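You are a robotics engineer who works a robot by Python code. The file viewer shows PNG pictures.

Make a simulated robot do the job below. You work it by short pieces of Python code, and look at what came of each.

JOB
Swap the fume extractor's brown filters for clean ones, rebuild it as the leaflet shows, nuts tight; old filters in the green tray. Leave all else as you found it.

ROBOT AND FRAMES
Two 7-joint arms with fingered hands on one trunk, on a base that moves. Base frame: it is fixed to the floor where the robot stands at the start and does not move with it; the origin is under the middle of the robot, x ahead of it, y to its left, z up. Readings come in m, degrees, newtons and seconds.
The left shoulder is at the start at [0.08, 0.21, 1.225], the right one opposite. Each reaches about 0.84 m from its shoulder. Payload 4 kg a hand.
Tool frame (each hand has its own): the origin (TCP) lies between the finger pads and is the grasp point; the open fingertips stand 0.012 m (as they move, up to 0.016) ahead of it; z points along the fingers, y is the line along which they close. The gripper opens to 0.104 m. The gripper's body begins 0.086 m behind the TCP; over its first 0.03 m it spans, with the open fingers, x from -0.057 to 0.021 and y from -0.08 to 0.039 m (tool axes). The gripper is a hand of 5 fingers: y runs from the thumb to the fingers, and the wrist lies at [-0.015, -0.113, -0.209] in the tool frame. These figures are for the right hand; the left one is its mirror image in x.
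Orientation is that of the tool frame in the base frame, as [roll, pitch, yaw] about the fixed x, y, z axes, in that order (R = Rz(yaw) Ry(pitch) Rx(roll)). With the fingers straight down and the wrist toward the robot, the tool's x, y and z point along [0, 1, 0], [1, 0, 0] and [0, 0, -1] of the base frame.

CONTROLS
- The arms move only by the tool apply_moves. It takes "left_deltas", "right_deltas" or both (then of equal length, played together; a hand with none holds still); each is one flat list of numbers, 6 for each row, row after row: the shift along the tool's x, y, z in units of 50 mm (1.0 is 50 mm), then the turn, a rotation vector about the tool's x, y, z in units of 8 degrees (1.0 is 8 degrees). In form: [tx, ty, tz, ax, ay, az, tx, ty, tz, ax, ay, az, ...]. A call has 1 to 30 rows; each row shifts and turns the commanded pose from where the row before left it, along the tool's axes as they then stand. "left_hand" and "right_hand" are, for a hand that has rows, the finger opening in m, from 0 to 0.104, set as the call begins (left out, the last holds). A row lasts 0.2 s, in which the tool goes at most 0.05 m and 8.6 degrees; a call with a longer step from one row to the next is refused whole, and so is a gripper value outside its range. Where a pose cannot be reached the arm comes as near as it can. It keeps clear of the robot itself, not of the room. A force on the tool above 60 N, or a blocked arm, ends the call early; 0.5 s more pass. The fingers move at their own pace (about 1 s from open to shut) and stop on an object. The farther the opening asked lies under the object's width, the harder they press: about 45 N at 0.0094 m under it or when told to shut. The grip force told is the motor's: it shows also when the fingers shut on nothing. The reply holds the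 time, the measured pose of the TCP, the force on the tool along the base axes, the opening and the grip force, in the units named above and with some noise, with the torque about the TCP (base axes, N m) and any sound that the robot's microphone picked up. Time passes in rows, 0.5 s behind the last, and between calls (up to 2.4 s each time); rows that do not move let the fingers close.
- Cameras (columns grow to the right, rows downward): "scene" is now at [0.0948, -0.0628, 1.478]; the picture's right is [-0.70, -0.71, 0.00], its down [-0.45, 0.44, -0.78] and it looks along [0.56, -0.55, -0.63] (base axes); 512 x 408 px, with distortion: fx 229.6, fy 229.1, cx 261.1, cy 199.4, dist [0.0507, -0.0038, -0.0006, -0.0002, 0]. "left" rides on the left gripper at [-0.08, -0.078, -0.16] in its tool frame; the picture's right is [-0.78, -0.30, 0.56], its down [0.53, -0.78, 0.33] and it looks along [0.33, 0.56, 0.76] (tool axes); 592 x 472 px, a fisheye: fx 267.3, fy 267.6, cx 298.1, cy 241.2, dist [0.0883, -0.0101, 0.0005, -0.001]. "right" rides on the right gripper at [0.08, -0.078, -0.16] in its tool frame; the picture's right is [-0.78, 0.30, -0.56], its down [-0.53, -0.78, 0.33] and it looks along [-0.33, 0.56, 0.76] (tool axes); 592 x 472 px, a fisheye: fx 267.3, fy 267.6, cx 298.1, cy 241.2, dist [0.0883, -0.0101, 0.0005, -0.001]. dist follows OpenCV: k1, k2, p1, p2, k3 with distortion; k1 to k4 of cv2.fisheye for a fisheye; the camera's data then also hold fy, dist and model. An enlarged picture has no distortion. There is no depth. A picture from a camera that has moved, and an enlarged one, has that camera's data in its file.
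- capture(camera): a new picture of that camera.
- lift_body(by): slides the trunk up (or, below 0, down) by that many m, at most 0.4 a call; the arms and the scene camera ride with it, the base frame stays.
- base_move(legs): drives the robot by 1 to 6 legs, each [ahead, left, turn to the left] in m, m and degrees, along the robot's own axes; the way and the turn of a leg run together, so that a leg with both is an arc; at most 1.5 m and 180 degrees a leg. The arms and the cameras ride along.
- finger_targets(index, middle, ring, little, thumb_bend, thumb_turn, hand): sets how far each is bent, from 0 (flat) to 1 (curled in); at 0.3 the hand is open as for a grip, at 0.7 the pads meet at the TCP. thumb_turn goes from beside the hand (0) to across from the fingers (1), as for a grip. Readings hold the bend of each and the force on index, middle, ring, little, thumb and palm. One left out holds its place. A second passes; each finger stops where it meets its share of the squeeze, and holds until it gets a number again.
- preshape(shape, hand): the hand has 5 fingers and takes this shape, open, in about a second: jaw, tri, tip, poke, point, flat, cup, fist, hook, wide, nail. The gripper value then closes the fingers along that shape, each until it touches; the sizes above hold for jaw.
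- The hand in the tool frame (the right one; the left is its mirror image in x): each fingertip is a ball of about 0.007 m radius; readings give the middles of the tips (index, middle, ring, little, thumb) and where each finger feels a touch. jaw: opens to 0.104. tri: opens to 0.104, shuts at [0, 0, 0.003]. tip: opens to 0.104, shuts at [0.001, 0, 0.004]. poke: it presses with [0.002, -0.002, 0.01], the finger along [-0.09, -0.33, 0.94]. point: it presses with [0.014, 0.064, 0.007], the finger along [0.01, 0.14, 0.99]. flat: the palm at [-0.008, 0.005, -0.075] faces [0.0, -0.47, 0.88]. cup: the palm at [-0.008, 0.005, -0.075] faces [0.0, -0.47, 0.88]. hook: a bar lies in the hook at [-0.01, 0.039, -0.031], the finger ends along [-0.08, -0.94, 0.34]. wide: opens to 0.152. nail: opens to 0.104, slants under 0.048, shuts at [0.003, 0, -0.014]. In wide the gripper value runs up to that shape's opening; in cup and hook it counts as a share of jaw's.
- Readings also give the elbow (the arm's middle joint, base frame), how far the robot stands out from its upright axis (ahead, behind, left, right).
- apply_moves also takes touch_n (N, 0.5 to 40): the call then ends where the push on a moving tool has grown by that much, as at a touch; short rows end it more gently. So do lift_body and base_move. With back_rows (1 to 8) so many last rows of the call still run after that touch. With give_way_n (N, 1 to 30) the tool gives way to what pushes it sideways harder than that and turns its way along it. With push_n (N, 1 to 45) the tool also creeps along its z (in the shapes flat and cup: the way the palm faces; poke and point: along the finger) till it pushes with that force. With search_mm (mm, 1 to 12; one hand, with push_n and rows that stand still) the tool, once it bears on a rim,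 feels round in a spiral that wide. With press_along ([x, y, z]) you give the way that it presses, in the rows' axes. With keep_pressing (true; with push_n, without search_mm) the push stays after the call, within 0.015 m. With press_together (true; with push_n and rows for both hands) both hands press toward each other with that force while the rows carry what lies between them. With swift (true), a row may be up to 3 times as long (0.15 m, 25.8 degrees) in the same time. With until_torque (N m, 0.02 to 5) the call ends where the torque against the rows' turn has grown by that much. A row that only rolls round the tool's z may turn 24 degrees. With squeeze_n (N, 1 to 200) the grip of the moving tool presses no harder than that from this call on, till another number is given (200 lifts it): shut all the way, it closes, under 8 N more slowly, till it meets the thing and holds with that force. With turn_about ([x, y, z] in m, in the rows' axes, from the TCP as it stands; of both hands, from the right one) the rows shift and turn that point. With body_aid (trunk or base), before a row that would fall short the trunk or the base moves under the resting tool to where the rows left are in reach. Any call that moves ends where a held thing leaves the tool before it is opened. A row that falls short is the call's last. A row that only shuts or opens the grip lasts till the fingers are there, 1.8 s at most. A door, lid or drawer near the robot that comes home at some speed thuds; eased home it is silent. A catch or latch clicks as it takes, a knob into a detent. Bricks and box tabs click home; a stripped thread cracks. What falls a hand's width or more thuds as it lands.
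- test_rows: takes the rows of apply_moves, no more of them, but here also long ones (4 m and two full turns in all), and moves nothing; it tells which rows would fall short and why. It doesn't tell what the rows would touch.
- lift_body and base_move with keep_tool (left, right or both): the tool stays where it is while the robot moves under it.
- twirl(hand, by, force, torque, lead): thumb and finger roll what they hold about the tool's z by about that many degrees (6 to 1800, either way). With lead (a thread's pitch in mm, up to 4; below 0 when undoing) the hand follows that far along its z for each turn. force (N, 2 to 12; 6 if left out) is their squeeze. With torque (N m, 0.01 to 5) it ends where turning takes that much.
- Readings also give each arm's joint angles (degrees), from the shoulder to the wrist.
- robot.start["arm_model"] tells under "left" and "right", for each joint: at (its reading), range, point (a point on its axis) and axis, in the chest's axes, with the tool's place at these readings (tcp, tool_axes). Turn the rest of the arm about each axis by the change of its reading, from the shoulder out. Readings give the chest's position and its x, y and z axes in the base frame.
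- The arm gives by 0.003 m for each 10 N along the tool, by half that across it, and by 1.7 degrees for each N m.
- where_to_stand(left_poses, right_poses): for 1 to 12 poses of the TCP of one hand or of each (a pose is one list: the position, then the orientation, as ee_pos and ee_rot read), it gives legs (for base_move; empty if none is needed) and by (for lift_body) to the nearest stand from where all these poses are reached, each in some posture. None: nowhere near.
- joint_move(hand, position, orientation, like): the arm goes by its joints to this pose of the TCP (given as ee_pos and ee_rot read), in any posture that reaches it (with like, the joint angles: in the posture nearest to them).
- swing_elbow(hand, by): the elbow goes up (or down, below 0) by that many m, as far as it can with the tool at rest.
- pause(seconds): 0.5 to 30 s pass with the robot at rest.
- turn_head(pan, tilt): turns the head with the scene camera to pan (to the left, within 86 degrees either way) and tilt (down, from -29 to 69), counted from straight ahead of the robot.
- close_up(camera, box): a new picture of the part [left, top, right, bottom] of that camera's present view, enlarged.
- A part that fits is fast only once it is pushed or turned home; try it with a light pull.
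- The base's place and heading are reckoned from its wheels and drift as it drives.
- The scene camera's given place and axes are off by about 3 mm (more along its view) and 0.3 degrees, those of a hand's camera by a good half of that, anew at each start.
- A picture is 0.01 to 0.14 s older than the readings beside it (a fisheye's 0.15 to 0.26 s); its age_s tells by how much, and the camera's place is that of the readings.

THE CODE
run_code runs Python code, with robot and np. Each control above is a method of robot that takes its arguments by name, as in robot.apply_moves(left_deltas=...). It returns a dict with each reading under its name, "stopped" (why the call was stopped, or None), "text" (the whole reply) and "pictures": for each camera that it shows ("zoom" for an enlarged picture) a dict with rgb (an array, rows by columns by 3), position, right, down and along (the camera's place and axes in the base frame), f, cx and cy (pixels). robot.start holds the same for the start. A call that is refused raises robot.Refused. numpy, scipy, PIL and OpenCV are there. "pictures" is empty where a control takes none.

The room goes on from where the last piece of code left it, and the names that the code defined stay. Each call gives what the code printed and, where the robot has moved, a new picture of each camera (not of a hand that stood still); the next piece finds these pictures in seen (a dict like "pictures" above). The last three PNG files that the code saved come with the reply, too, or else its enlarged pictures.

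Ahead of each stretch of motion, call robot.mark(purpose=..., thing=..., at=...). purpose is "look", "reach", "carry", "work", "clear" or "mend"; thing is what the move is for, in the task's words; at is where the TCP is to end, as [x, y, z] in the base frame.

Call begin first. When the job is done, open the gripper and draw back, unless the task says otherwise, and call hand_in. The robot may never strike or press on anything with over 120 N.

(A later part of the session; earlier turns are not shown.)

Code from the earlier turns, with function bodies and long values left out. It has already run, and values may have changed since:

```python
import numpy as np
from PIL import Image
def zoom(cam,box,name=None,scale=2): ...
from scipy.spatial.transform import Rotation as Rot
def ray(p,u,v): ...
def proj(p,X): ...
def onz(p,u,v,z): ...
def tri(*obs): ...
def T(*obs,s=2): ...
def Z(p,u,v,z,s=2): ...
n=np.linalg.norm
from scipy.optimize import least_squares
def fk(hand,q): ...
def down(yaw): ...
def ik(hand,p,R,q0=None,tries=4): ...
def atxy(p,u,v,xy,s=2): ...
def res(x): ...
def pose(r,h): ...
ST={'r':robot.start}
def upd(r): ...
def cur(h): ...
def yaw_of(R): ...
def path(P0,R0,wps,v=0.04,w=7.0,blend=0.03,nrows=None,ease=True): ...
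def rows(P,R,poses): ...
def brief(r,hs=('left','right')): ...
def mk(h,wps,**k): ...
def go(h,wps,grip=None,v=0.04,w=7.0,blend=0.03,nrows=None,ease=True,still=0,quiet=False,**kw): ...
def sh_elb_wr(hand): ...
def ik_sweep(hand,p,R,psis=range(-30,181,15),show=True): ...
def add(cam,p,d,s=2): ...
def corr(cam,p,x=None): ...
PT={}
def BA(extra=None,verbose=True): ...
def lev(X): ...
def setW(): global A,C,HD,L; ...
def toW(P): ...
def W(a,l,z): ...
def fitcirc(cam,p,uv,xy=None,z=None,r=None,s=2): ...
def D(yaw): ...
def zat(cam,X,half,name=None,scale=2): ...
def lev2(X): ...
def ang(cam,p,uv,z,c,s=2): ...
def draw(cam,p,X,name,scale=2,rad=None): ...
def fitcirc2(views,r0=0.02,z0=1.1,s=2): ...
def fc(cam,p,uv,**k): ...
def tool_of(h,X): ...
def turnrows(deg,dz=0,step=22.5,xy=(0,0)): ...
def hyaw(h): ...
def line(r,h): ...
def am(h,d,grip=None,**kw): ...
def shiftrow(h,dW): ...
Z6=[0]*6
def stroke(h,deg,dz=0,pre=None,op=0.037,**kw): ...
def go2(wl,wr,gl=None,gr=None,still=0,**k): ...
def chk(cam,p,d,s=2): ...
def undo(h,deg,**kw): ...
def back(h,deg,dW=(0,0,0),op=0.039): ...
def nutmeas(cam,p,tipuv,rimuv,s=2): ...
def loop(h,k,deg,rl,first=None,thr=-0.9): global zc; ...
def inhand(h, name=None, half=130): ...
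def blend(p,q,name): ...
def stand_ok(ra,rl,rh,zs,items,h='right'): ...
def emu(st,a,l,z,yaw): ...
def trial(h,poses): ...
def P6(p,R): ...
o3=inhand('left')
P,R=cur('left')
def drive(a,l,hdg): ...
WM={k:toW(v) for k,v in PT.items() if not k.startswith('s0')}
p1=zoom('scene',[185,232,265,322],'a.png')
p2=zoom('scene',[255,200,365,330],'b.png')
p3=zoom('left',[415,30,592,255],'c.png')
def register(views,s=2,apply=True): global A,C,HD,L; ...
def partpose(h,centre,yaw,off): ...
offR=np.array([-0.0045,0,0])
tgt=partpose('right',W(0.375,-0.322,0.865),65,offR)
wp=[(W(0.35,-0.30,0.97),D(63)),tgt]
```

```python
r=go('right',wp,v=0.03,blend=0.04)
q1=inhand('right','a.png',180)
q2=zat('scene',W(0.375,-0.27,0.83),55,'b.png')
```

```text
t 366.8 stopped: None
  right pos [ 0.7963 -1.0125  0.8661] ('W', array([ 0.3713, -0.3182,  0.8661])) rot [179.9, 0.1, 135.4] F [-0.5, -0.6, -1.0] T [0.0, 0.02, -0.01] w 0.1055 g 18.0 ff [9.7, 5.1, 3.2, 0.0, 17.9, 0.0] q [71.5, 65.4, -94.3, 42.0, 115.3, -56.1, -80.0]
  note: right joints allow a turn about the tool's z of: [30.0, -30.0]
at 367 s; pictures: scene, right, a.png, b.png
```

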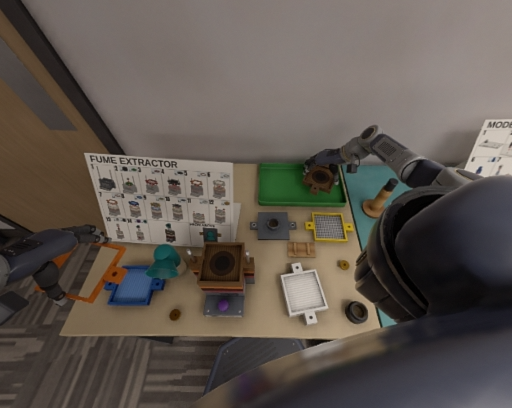

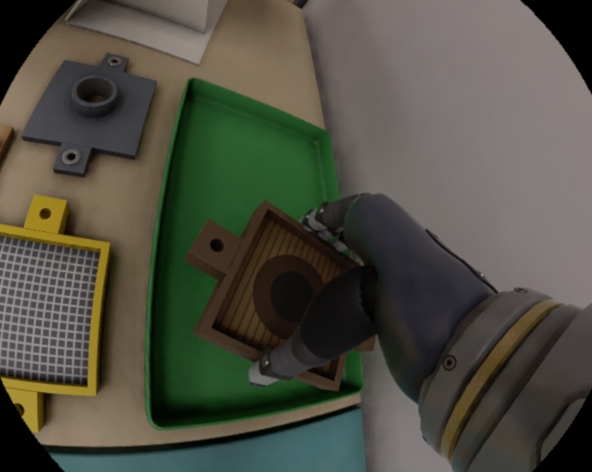

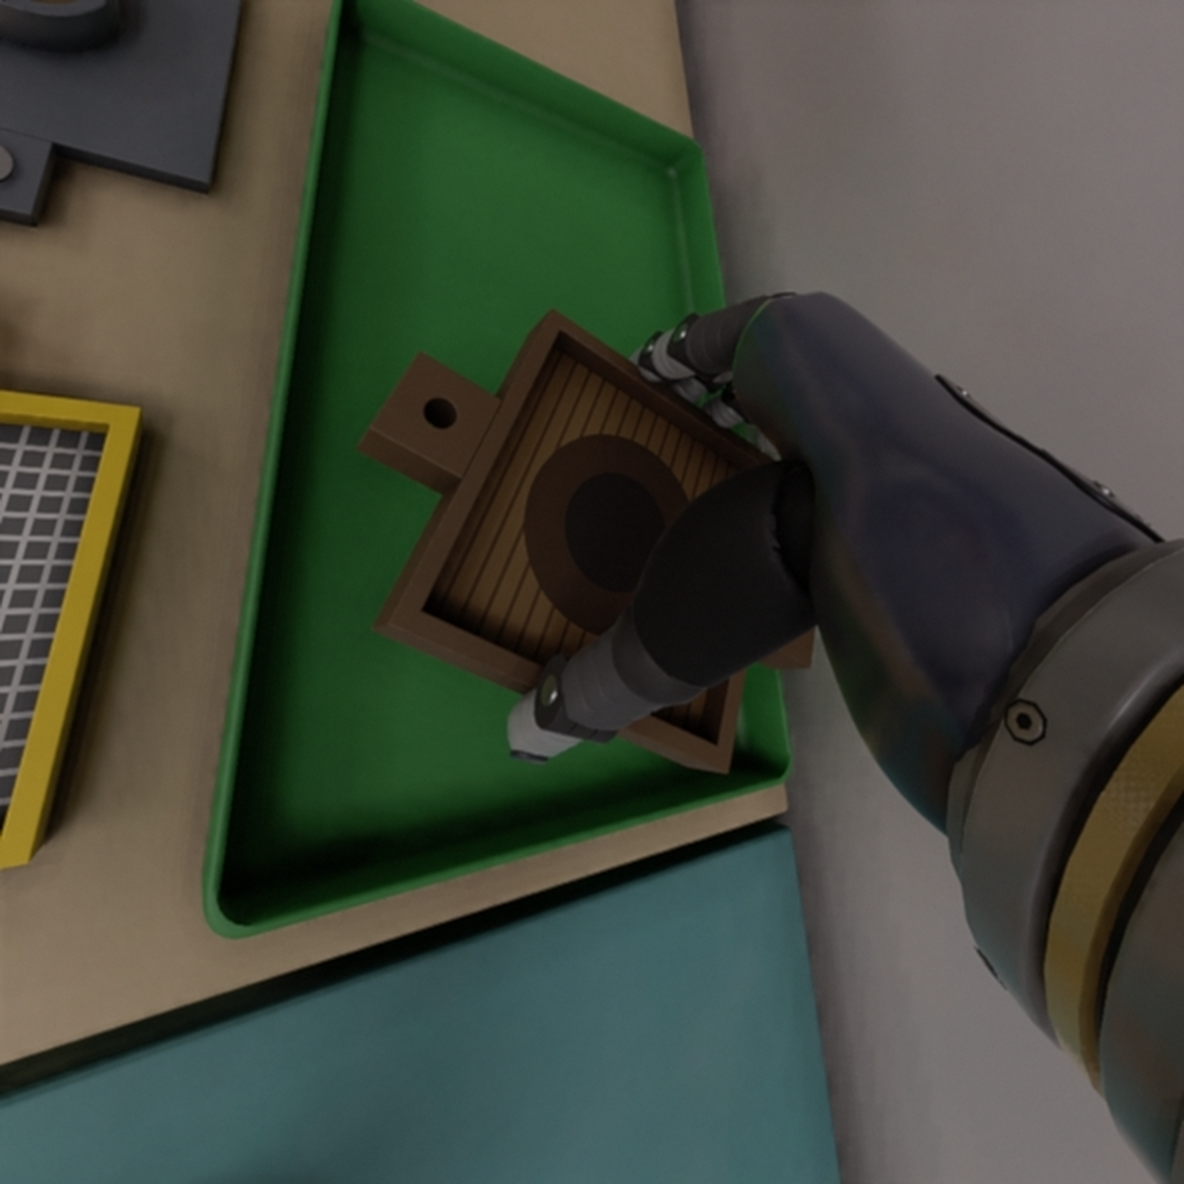

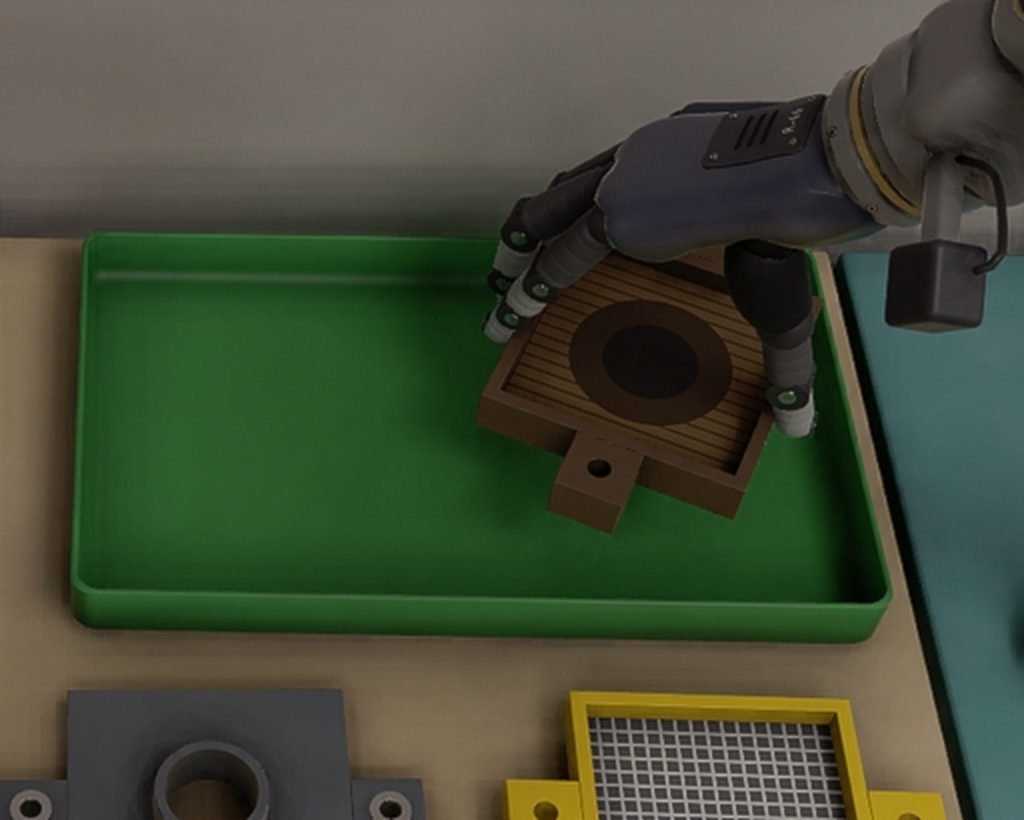

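```python
q=corr('right',q1); zt_=cur('right')[0][2]+0.005
print('part',[toW(Z(q,u,v,zt_))[:2] for u,v in [(421,352),(370,427),(440,412),(556,310),(385,625),(728,772),(811,668)]])
print('rim',[toW(Z(q,u,v,0.829))[:2] for u,v in [(300,300),(230,800),(400,884),(700,800),(780,690),(715,230),(550,72)]])
```

```text
part [array([ 0.3062, -0.2761]), array([ 0.2947, -0.2998]), array([ 0.3123, -0.293 ]), array([ 0.3491, -0.2513]), array([ 0.302 , -0.3476]), array([ 0.4029, -0.3932]), array([ 0.4465, -0.3683])]
rim [array([ 0.2781, -0.2451]), array([ 0.2789, -0.3846]), array([ 0.3209, -0.411 ]), array([ 0.4255, -0.4103]), array([ 0.4742, -0.379 ]), array([ 0.4737, -0.1454]), array([ 0.372 , -0.0874])]
at 367 s; pictures: none, as the robot has not moved
```

```python
P,R=cur('right'); P=P+np.r_[-0.002*L,0]
r=go('right',[(np.r_[P[:2],0.81],R)],v=0.005,touch_n=3,ease=False)
robot.mark(purpose='reach',thing='thick brown filter',at=list(W(0,0.0045,0.945)))
am('right',Z6*2,0.121)
P,R=cur('right')
wp=[(P+[0,0,0.08],R),(W(0.22,-0.25,1.05),D(45)),(W(0,0.0045,1.075),D(0)),(W(0,0.0045,1.0),D(0))]
t=robot.test_rows(right_deltas=mk('right',wp))['text']; print(t[:300])
if 'every row' in t:
    r=go('right',wp[:1],v=0.02,quiet=True,ease=False)
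    r=go('right',wp[1:],v=0.035,blend=0.03,grip=0.127); print(r['right_elbow'])
    q1=inhand('right','a.png'); q2=zat('scene',W(0.375,-0.27,0.83),55,'b.png')
```

```text
t 369.6 stopped: stopped in row 12 (right hand): the force on the tool changed by as much as was asked; the commanded pose now lies on the row's line, as far along as the tool got
  right pos [ 0.7971 -1.0157  0.819 ] ('W', array([ 0.3731, -0.321 ,  0.819 ])) rot [-180.0, 0.0, 135.9] F [0.2, -0.1, 0.2] T [0.06, 0.02, -0.04] w 0.1055 g 17.5 ff [10.1, 5.4, 3.1, 0.0, 17.7, 0.0] q [65.6, 60.4, -89.9, 29.7, 116.0, -56.8, -89.2]
  note: right joints allow a turn about the tool's z of: [30.0, -10.0] | stopped in row 12 (right hand): the force on the tool changed by as much as was asked; the commanded pose now lies on the row's line, as far along as the tool got
371.0 W [ 0.3731 -0.3214  0.8186] yaw 65.2 F [0.0, -0.6, 0.8] Tz 0.02 w 0.1221 ff [0.0, 0.0, 0.0, 0.0, 0.1, 0.0] 
every row is in reach
right fingertips at the last pose, as now bent (base frame): [[0.618, -0.6, 1.004], [0.613, -0.617, 1.003], [0.607, -0.632, 1.007], [0.597, -0.644, 1.025], [0.488, -0.561, 1.006]]
t 377.3 stopped: None
  right pos [ 0.5555 -0.5847  1.0033] ('W', array([0.0028, 0.0061, 1.0033])) rot [179.8, -0.2, 70.4] F [-0.5, 0.3, 0.7] T [0.02, 0.01, 0.0] w 0.1274 g 0.0 ff [0.0, 0.0, 0.0, 0.1, 0.0, 0.0] q [1.0, 94.4, -114.0, 119.1, 63.1, -99.2, 151.0]
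  note: right joints allow a turn about the tool's z of: [30.0, -60.0]
[0.6293, -0.7667, 1.3251]
at 377 s; pictures: scene, right, a.png, b.png
```

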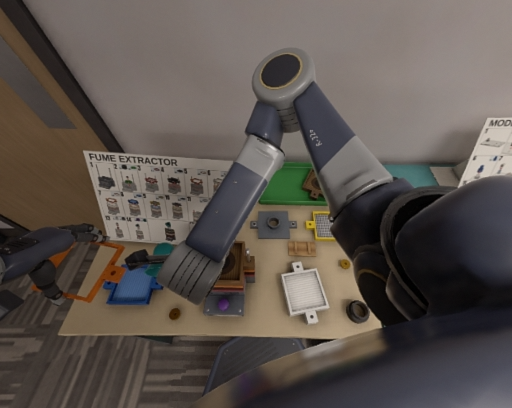

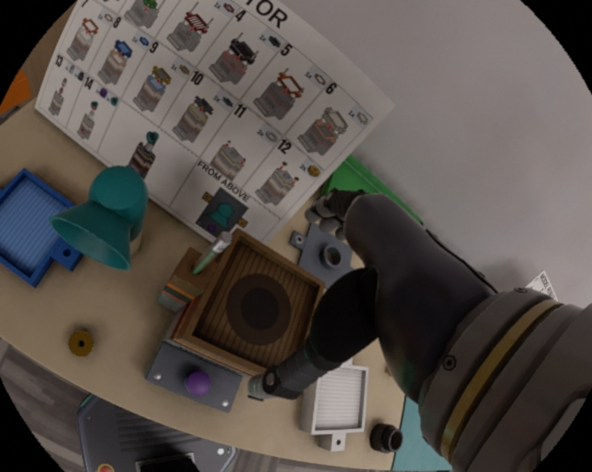

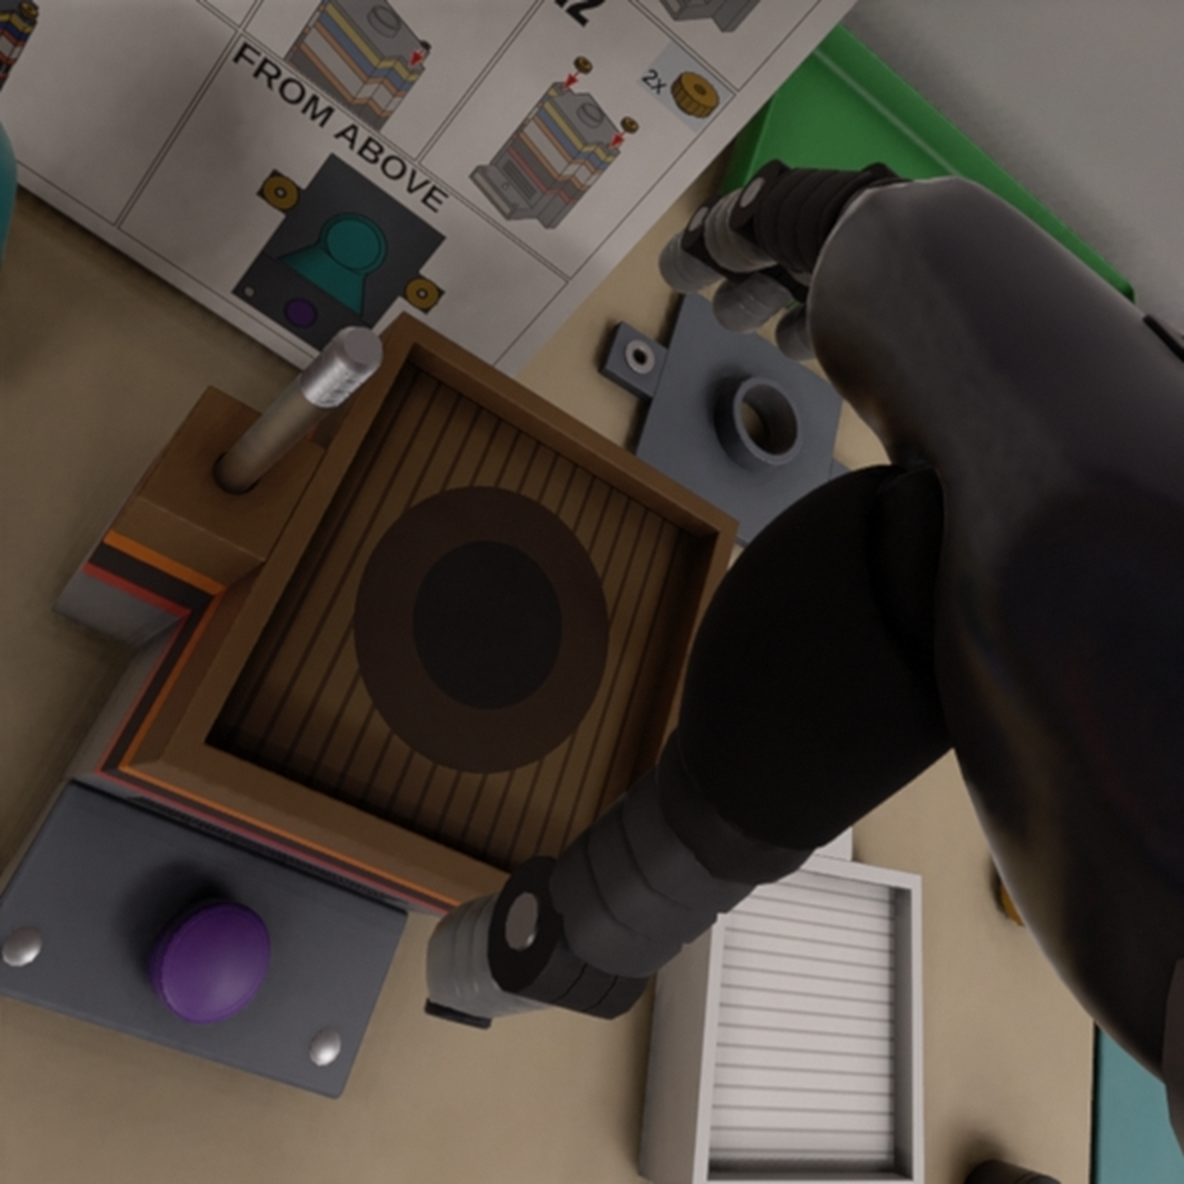

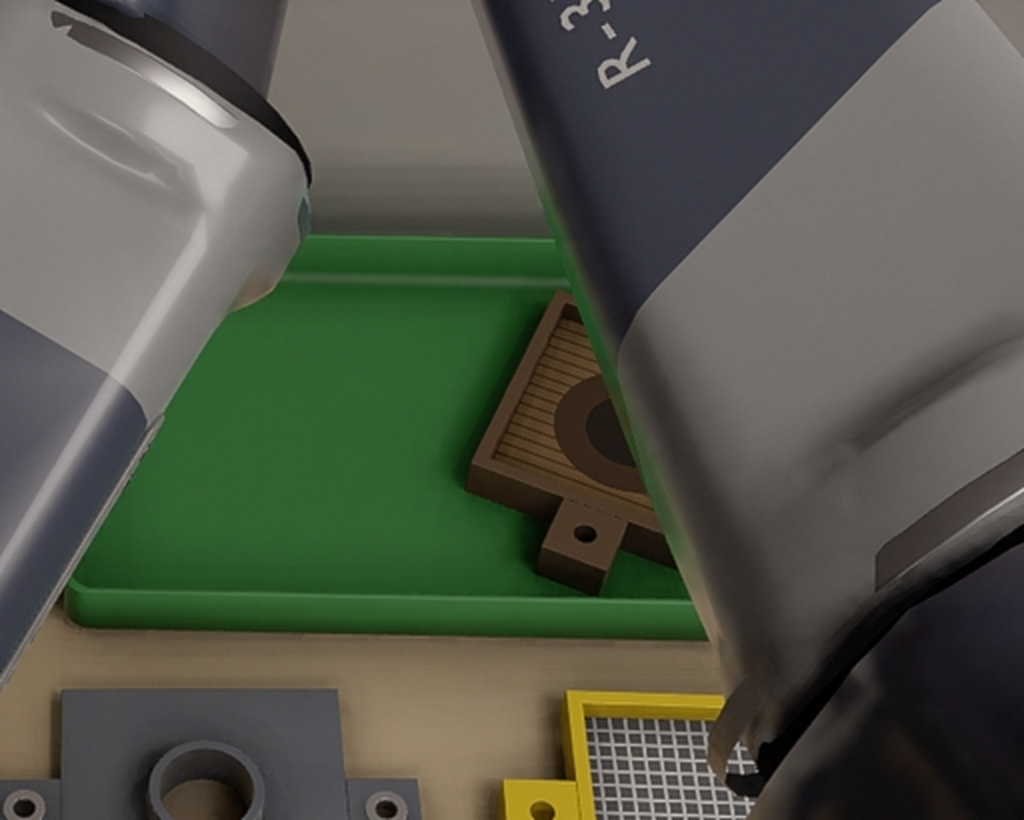

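```python
chk('right',q1,dict(rodL=(360,348),scL=(20,945),scR=(324,1046)))
r=go('right',[(W(0.001,0.005,0.9445),D(0))],v=0.015)
am('right',Z6*2,0.095,squeeze_n=20); print(ST['r']['right_touch'],ST['r']['right_ee_rot'])
B20=cur('right')
robot.mark(purpose='carry',thing='thick brown filter',at=list(W(0.375,-0.174,0.832)))
r=am('right',[0,0,-0.06,0,0,0]*2+[0,0,-0.1,0,0,0]*24,touch_n=6); print(r['right_touch'])
m6=zat('left',W(0,0,1.0),90,'a.png')
```

```text
rodL [-1.2218  0.4734]
scL [0.6329 0.0205]
scR [0.512  0.4392]
t 378.8 stopped: None
  right pos [ 0.5523 -0.5851  0.9426] ('W', array([-0.0001,  0.0047,  0.9426])) rot [180.0, 0.0, 71.0] F [-0.8, 0.3, -0.1] T [-0.02, -0.02, 0.01] w 0.1274 g 0.0 ff [0.1, 0.0, 0.1, 0.1, 0.0, 0.0] q [-1.7, 86.6, -123.1, 114.4, 54.3, -95.0, 154.6]
  note: right joints allow a turn about the tool's z of: [40.0, -360.0]
380.1 W [-0.0005  0.0044  0.9436] yaw 0.4 F [0.3, 0.2, 3.9] Tz 0.08 w 0.1002 ff [14.1, 5.3, 3.2, 0.0, 23.1, 0.1] 
[[0.0057, 0.0554, -0.0093], [-0.0116, 0.0562, 0.003], [-0.0273, 0.0558, -0.0017], None, [-0.0001, -0.0538, -0.0075]] [-179.9, -0.2, 71.1]
383.6 W [0.0005 0.0056 1.004 ] yaw 0.4 F [0.5, -1.1, -0.2] Tz 0.04 w 0.1036 ff [14.2, 5.4, 3.4, 0.0, 20.8, 0.0] ["stopped in row 15 (right hand): the force on the tool changed by as much as was asked; the commanded pose now lies on the row's line, as far along as the tool got"]
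[[0.0061, 0.0542, -0.0062], [-0.0109, 0.0546, 0.004], [-0.0276, 0.0543, 0.0002], None, [-0.0018, -0.0561, -0.0015]]
at 384 s; pictures: scene, right, left, a.png
```

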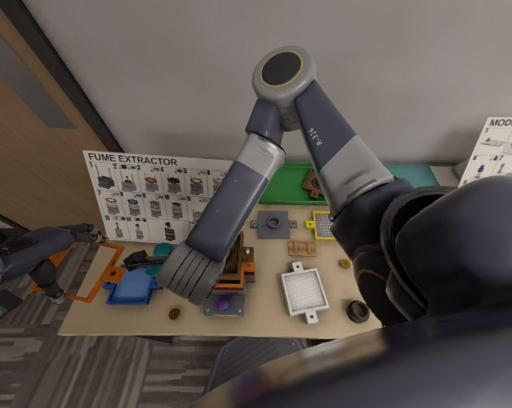

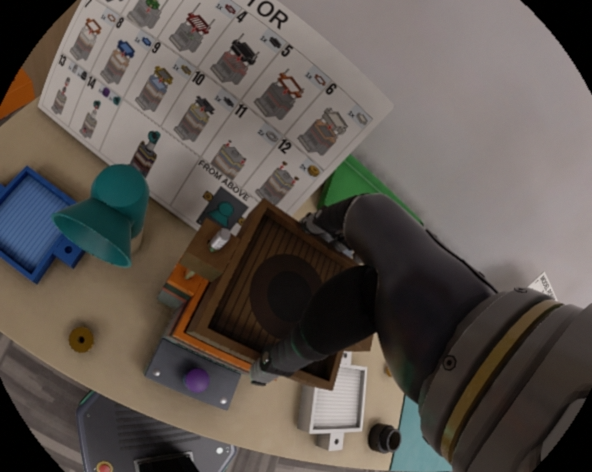

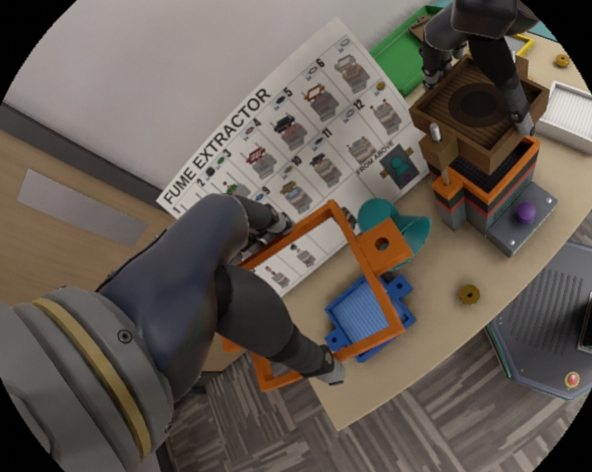

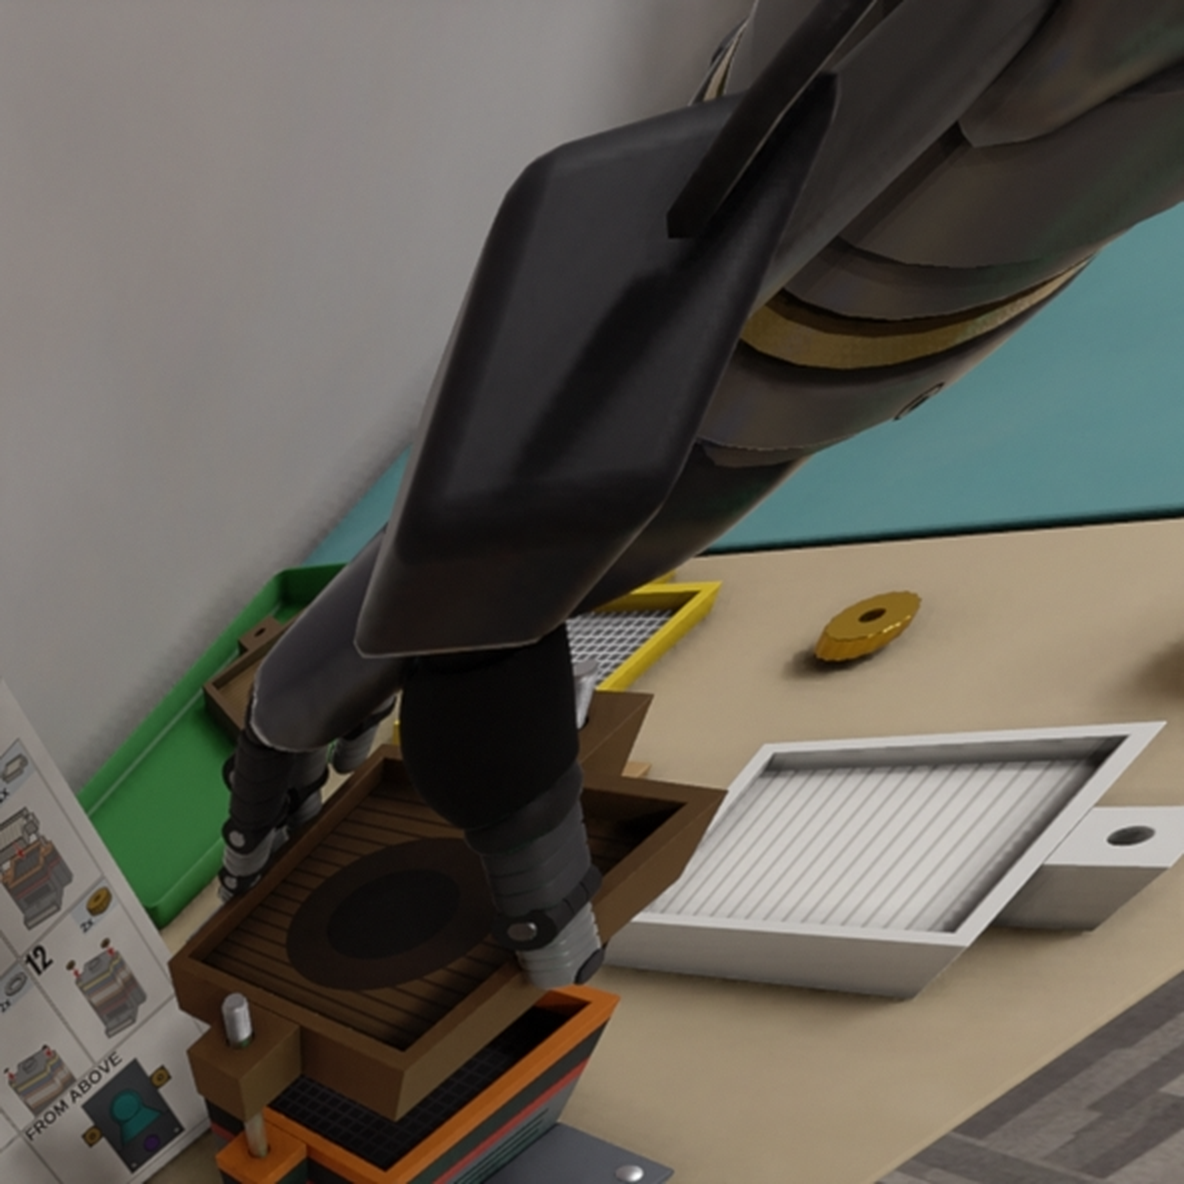

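```python
q1=inhand('right','a.png')
def pnp_part(cam,p,obs,guess_c,guess_yaw=0,s=2,extra=None):
    """obs: list of (model xyz rel. top-face centre in part axes a,l,up ; (u,v)); views may be many"""
    views=[(cam,p,obs)]+(extra or [])
    ob=[(ray(corr(c,pp),(u+.5)/s-.5,(v+.5)/s-.5),np.array(m,float)) for c,pp,oo in views for m,(u,v) in oo]
    Rw=np.array([np.r_[A,0],np.r_[L,0],[0,0,1]]).T
    def f(x):
        Rm=Rw@Rot.from_euler('xyz',x[3:]).as_matrix(); c=W(*x[:3])
        return np.concatenate([np.cross(c+Rm@m-o,d) for (o,d),m in ob])
    s_=least_squares(f,np.r_[guess_c,0,0,np.radians(guess_yaw)],x_scale=[1e-3]*3+[1e-2]*3)
    return s_.x[:3],np.degrees(s_.x[3:]),np.round(n(s_.fun.reshape(-1,3),axis=1)*1000,2)
print(ST['r']['right_fingertips'])
```

```text
[[0.0066, 0.0603, 0.0022], [-0.0108, 0.0583, 0.0045], [-0.027, 0.0579, 0.0002], [-0.0428, 0.0518, -0.0172], [-0.0013, -0.0606, 0.0014]]
at 384 s; pictures: a.png
```

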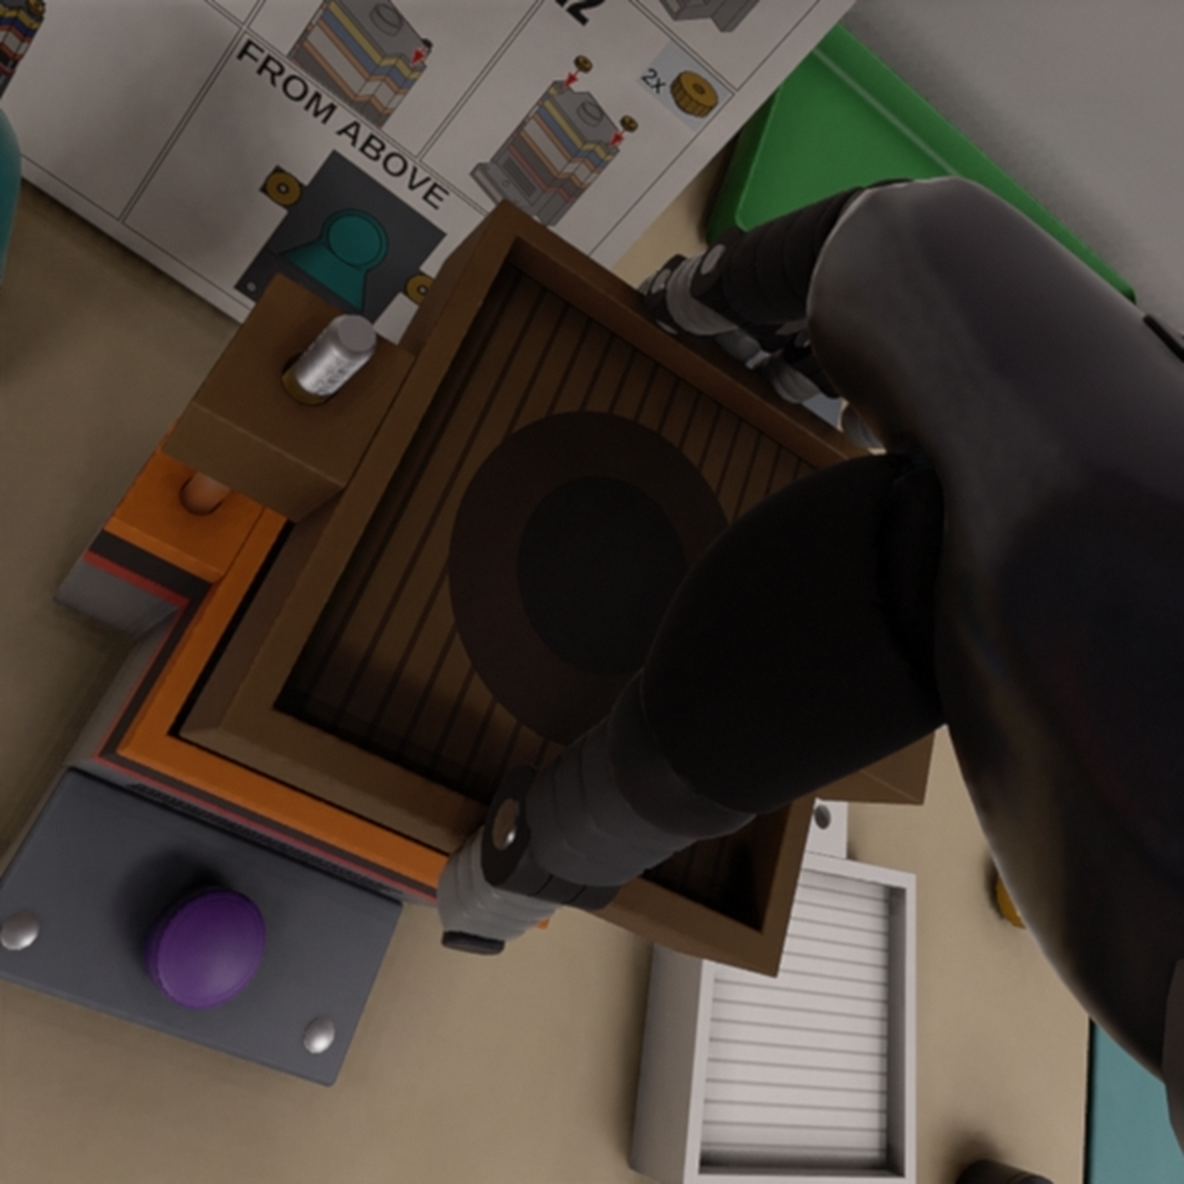

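```python
r=am('right',[0,0,-0.07,0,0,0]*8,touch_n=4); print(r['right_touch'])
if not r['stopped']:
    r=am('right',[0,0,-0.08,0,0,0]*8+Z6*2,touch_n=4); print(r['right_touch'])
q3=inhand('right'); blend(q1,q3,'a.png')
```

```text
384.7 W [0.001  0.0057 1.0071] yaw 0.4 F [1.7, -0.4, -0.6] Tz 0.07 w 0.1035 ff [13.1, 5.3, 3.4, 0.1, 20.0, 0.1] ["stopped in row 3 (right hand): the force on the tool changed by as much as was asked; the commanded pose now lies on the row's line, as far along as the tool got"]
[[0.0061, 0.0542, -0.0043], [-0.0115, 0.0537, 0.0042], [-0.0268, 0.0534, 0.0009], None, [-0.0008, -0.0552, 0.0008]]
at 385 s; pictures: scene, a.png
```

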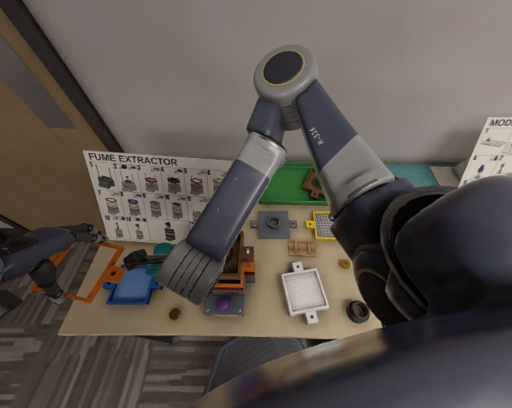

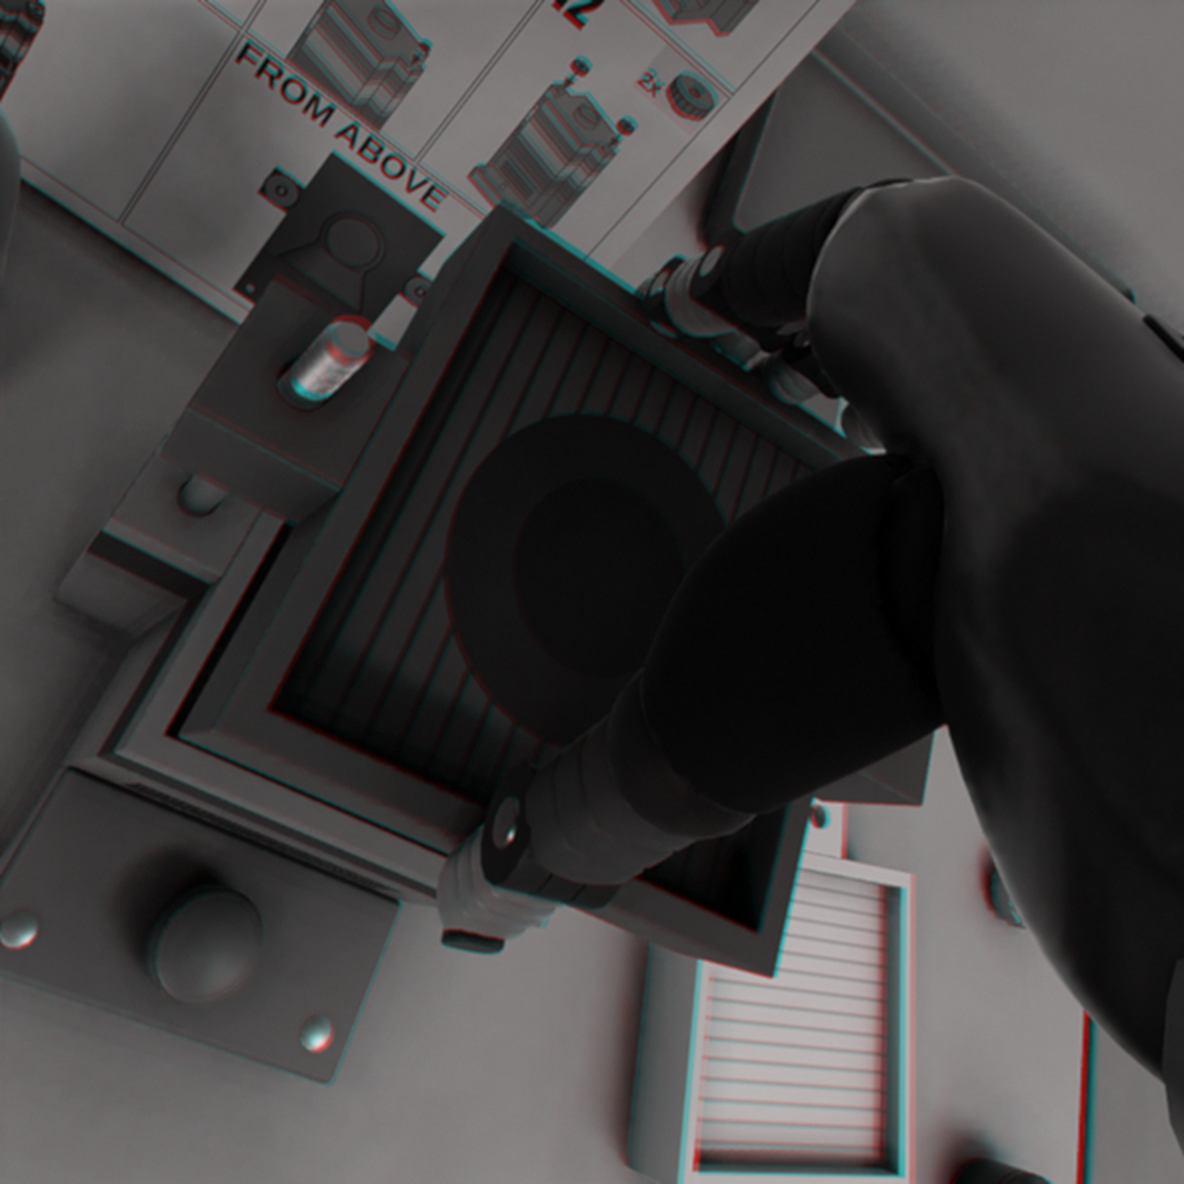

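```python
q3=inhand('right'); 
def enh(p,name,g=0.55,box=None,scale=2):
    a=(255*(p['rgb']/255.)**g).astype(np.uint8); im=Image.fromarray(a); im=im.resize((im.width*scale,im.height*scale),Image.LANCZOS); im.save(name)
enh(q3,'a.png')
q4=zat('left',W(0,0,1.0),75); enh(q4,'b.png')
```

```text
at 385 s; pictures: a.png, b.png
```

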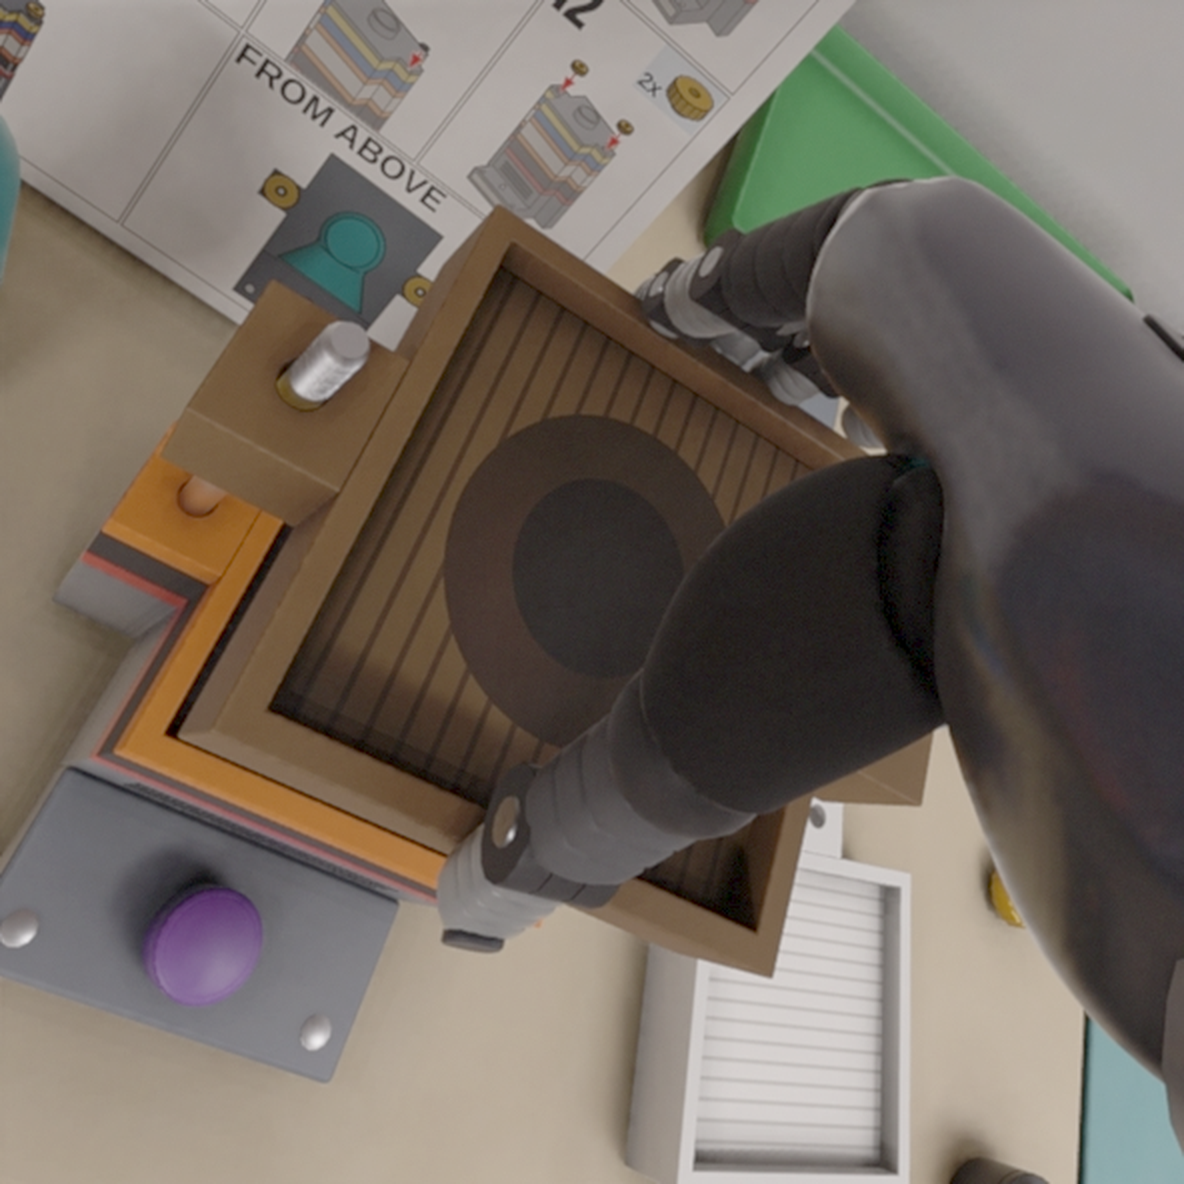

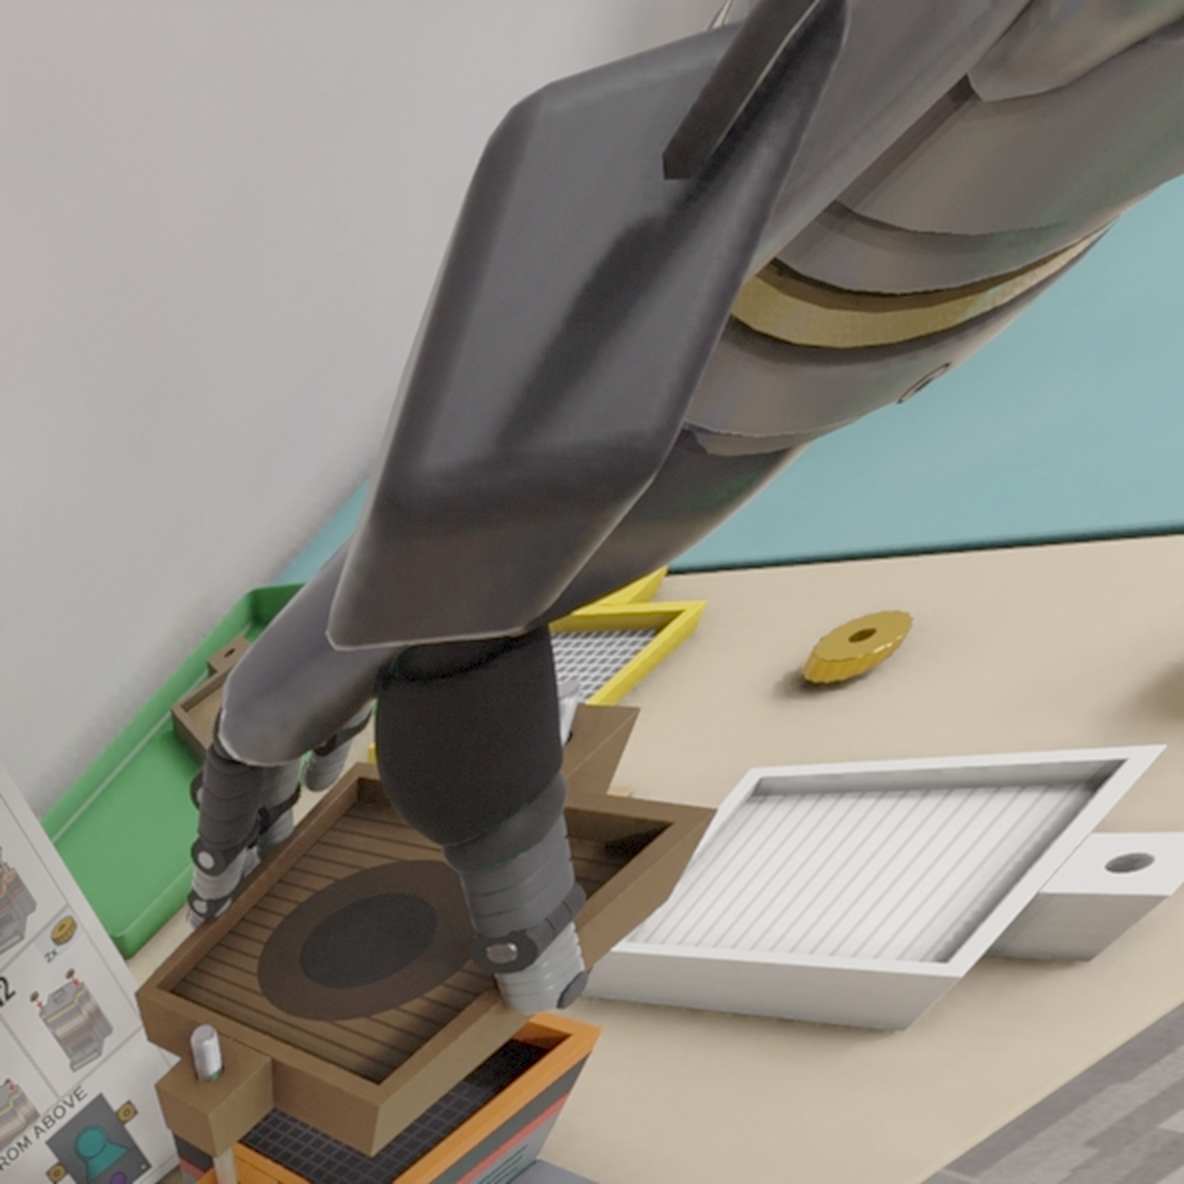

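```python
hh=0.0548; et=0.0826; ew=0.014
def M(k,t=0): 
    return {'FL':(-hh,hh,-t),'FR':(-hh,-hh,-t),'BL':(hh,hh,-t),'BR':(hh,-hh,-t),'hL':(0,0.0689,-t),'hR':(0,-0.0689,-t),
      'eLF':(-ew,et,-t),'eLB':(ew,et,-t),'eRF':(-ew,-et,-t),'eRB':(ew,-et,-t),'iLF':(-ew,hh,-t),'iLB':(ew,hh,-t),'iRF':(-ew,-hh,-t),'iRB':(ew,-hh,-t)}[k]
ob=[(M('BL'),(500,205)),(M('FL'),(214,729)),(M('FR'),(772,977)),(M('eLB'),(272,280)),(M('eLF'),(187,409)),(M('eRF'),(921,804)),(M('iLF'),(337,492)),(M('FL',.032),(178,739))]
ob2=[(M('BL'),(137,993)),(M('FL'),(378,1102)),(M('FR'),(716,809)),(M('BR'),(360,762)),(M('eRF'),(640,708)),(M('eLF'),(208,1113)),(M('eLB'),(155,1086))]
print(pnp_part('right',q3,ob,[0,0,1.01]))
print(pnp_part('left',q4,ob2,[0,0,1.01]))
print(pnp_part('right',q3,ob,[0,0,1.01],extra=[('left',q4,ob2)]))
print(ST['r']['right_ee_rot'])
```

```text
(array([-0.    ,  0.0019,  1.0085]), array([-2.3953, -2.1665,  0.6267]), array([0.62, 0.37, 0.27, 0.31, 0.19, 0.29, 0.55, 0.44]))
(array([ 0.0018, -0.0023,  1.008 ]), array([-2.7276, -1.2293, -0.2127]), array([0.23, 0.74, 0.44, 0.39, 0.31, 0.66, 1.12]))
(array([-0.0009,  0.0014,  1.0112]), array([-1.4922, -1.5558,  0.5163]), array([1.08, 0.99, 2.21, 1.52, 0.68, 1.71, 1.67, 0.46, 2.16, 1.97, 0.77,
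       1.94, 1.18, 1.63, 1.21]))
[-179.8, -0.1, 71.1]
at 385 s; pictures: none, as the robot has not moved
```

```python
def RW(): return np.array([np.r_[A,0],np.r_[L,0],[0,0,1]]).T
def adjust(h,dpos=(0,0,0),drot=(0,0,0),about=None):
    """new pose of hand h after a W-frame shift and turn (deg) about a W point"""
    P,R=cur(h); Q=RW()@Rot.from_euler('xyz',drot,degrees=True).as_matrix()@RW().T
    c=P if about is None else W(*about)
    return (c+Q@(P-c)+RW()@np.array(dpos,float),Q@R)
robot.mark(purpose='mend',thing='thick brown filter',at=list(W(0,0.0045,0.945)))
t=adjust('right',(0,-0.0005,-0.004),(2.3,1.6,-0.2),about=(0,0,0.995))
r=go('right',[t],nrows=3,ease=False,touch_n=6); print(r['right_touch'])
if not r['stopped']:
    P,R=cur('right')
    r=go('right',[(P+[0,0,-0.058],R)],v=0.005,ease=False,touch_n=6); print(r['right_touch'])
q3=inhand('right'); enh(q3,'a.png')
```

```text
t 385.8 stopped: None
  right pos [ 0.5522 -0.5856  1.0019] ('W', array([-0.    ,  0.0042,  1.0019])) rot [-178.3, -2.3, 70.8] F [1.5, 0.8, -1.2] T [0.0, -0.01, 0.15] w 0.1035 g 20.2 ff [13.1, 5.7, 3.7, 0.0, 19.8, 0.0] q [3.4, 94.5, -113.2, 121.4, 61.8, -97.7, 151.6]
  note: right joints allow a turn about the tool's z of: [30.0, -60.0]
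[[0.006, 0.0541, -0.0037], [-0.0114, 0.0541, 0.0036], [-0.0272, 0.0539, 0.001], None, [-0.0009, -0.0557, 0.0012]]
t 388.8 stopped: stopped in row 12 (right hand): the force on the tool changed by as much as was asked; the commanded pose now lies on the row's line, as far along as the tool got
  right pos [ 0.5523 -0.5859  0.9513] ('W', array([0.0002, 0.0039, 0.9513])) rot [-178.0, -2.0, 71.3] F [1.9, -1.9, 0.2] T [0.06, 0.14, 0.16] w 0.1038 g 20.1 ff [12.0, 6.0, 3.6, 0.1, 19.3, 0.0] q [1.7, 87.7, -121.4, 117.1, 53.5, -93.8, 153.8]
  note: right joints allow a turn about the tool's z of: [40.0, -360.0] | stopped in row 12 (right hand): the force on the tool changed by as much as was asked; the commanded pose now lies on the row's line, as far along as the tool got
[[0.0059, 0.054, -0.0037], [-0.0115, 0.054, 0.0042], [-0.0284, 0.0532, 0.0008], None, [0.0003, -0.0563, 0.0016]]
at 389 s; pictures: scene, right, a.png
```

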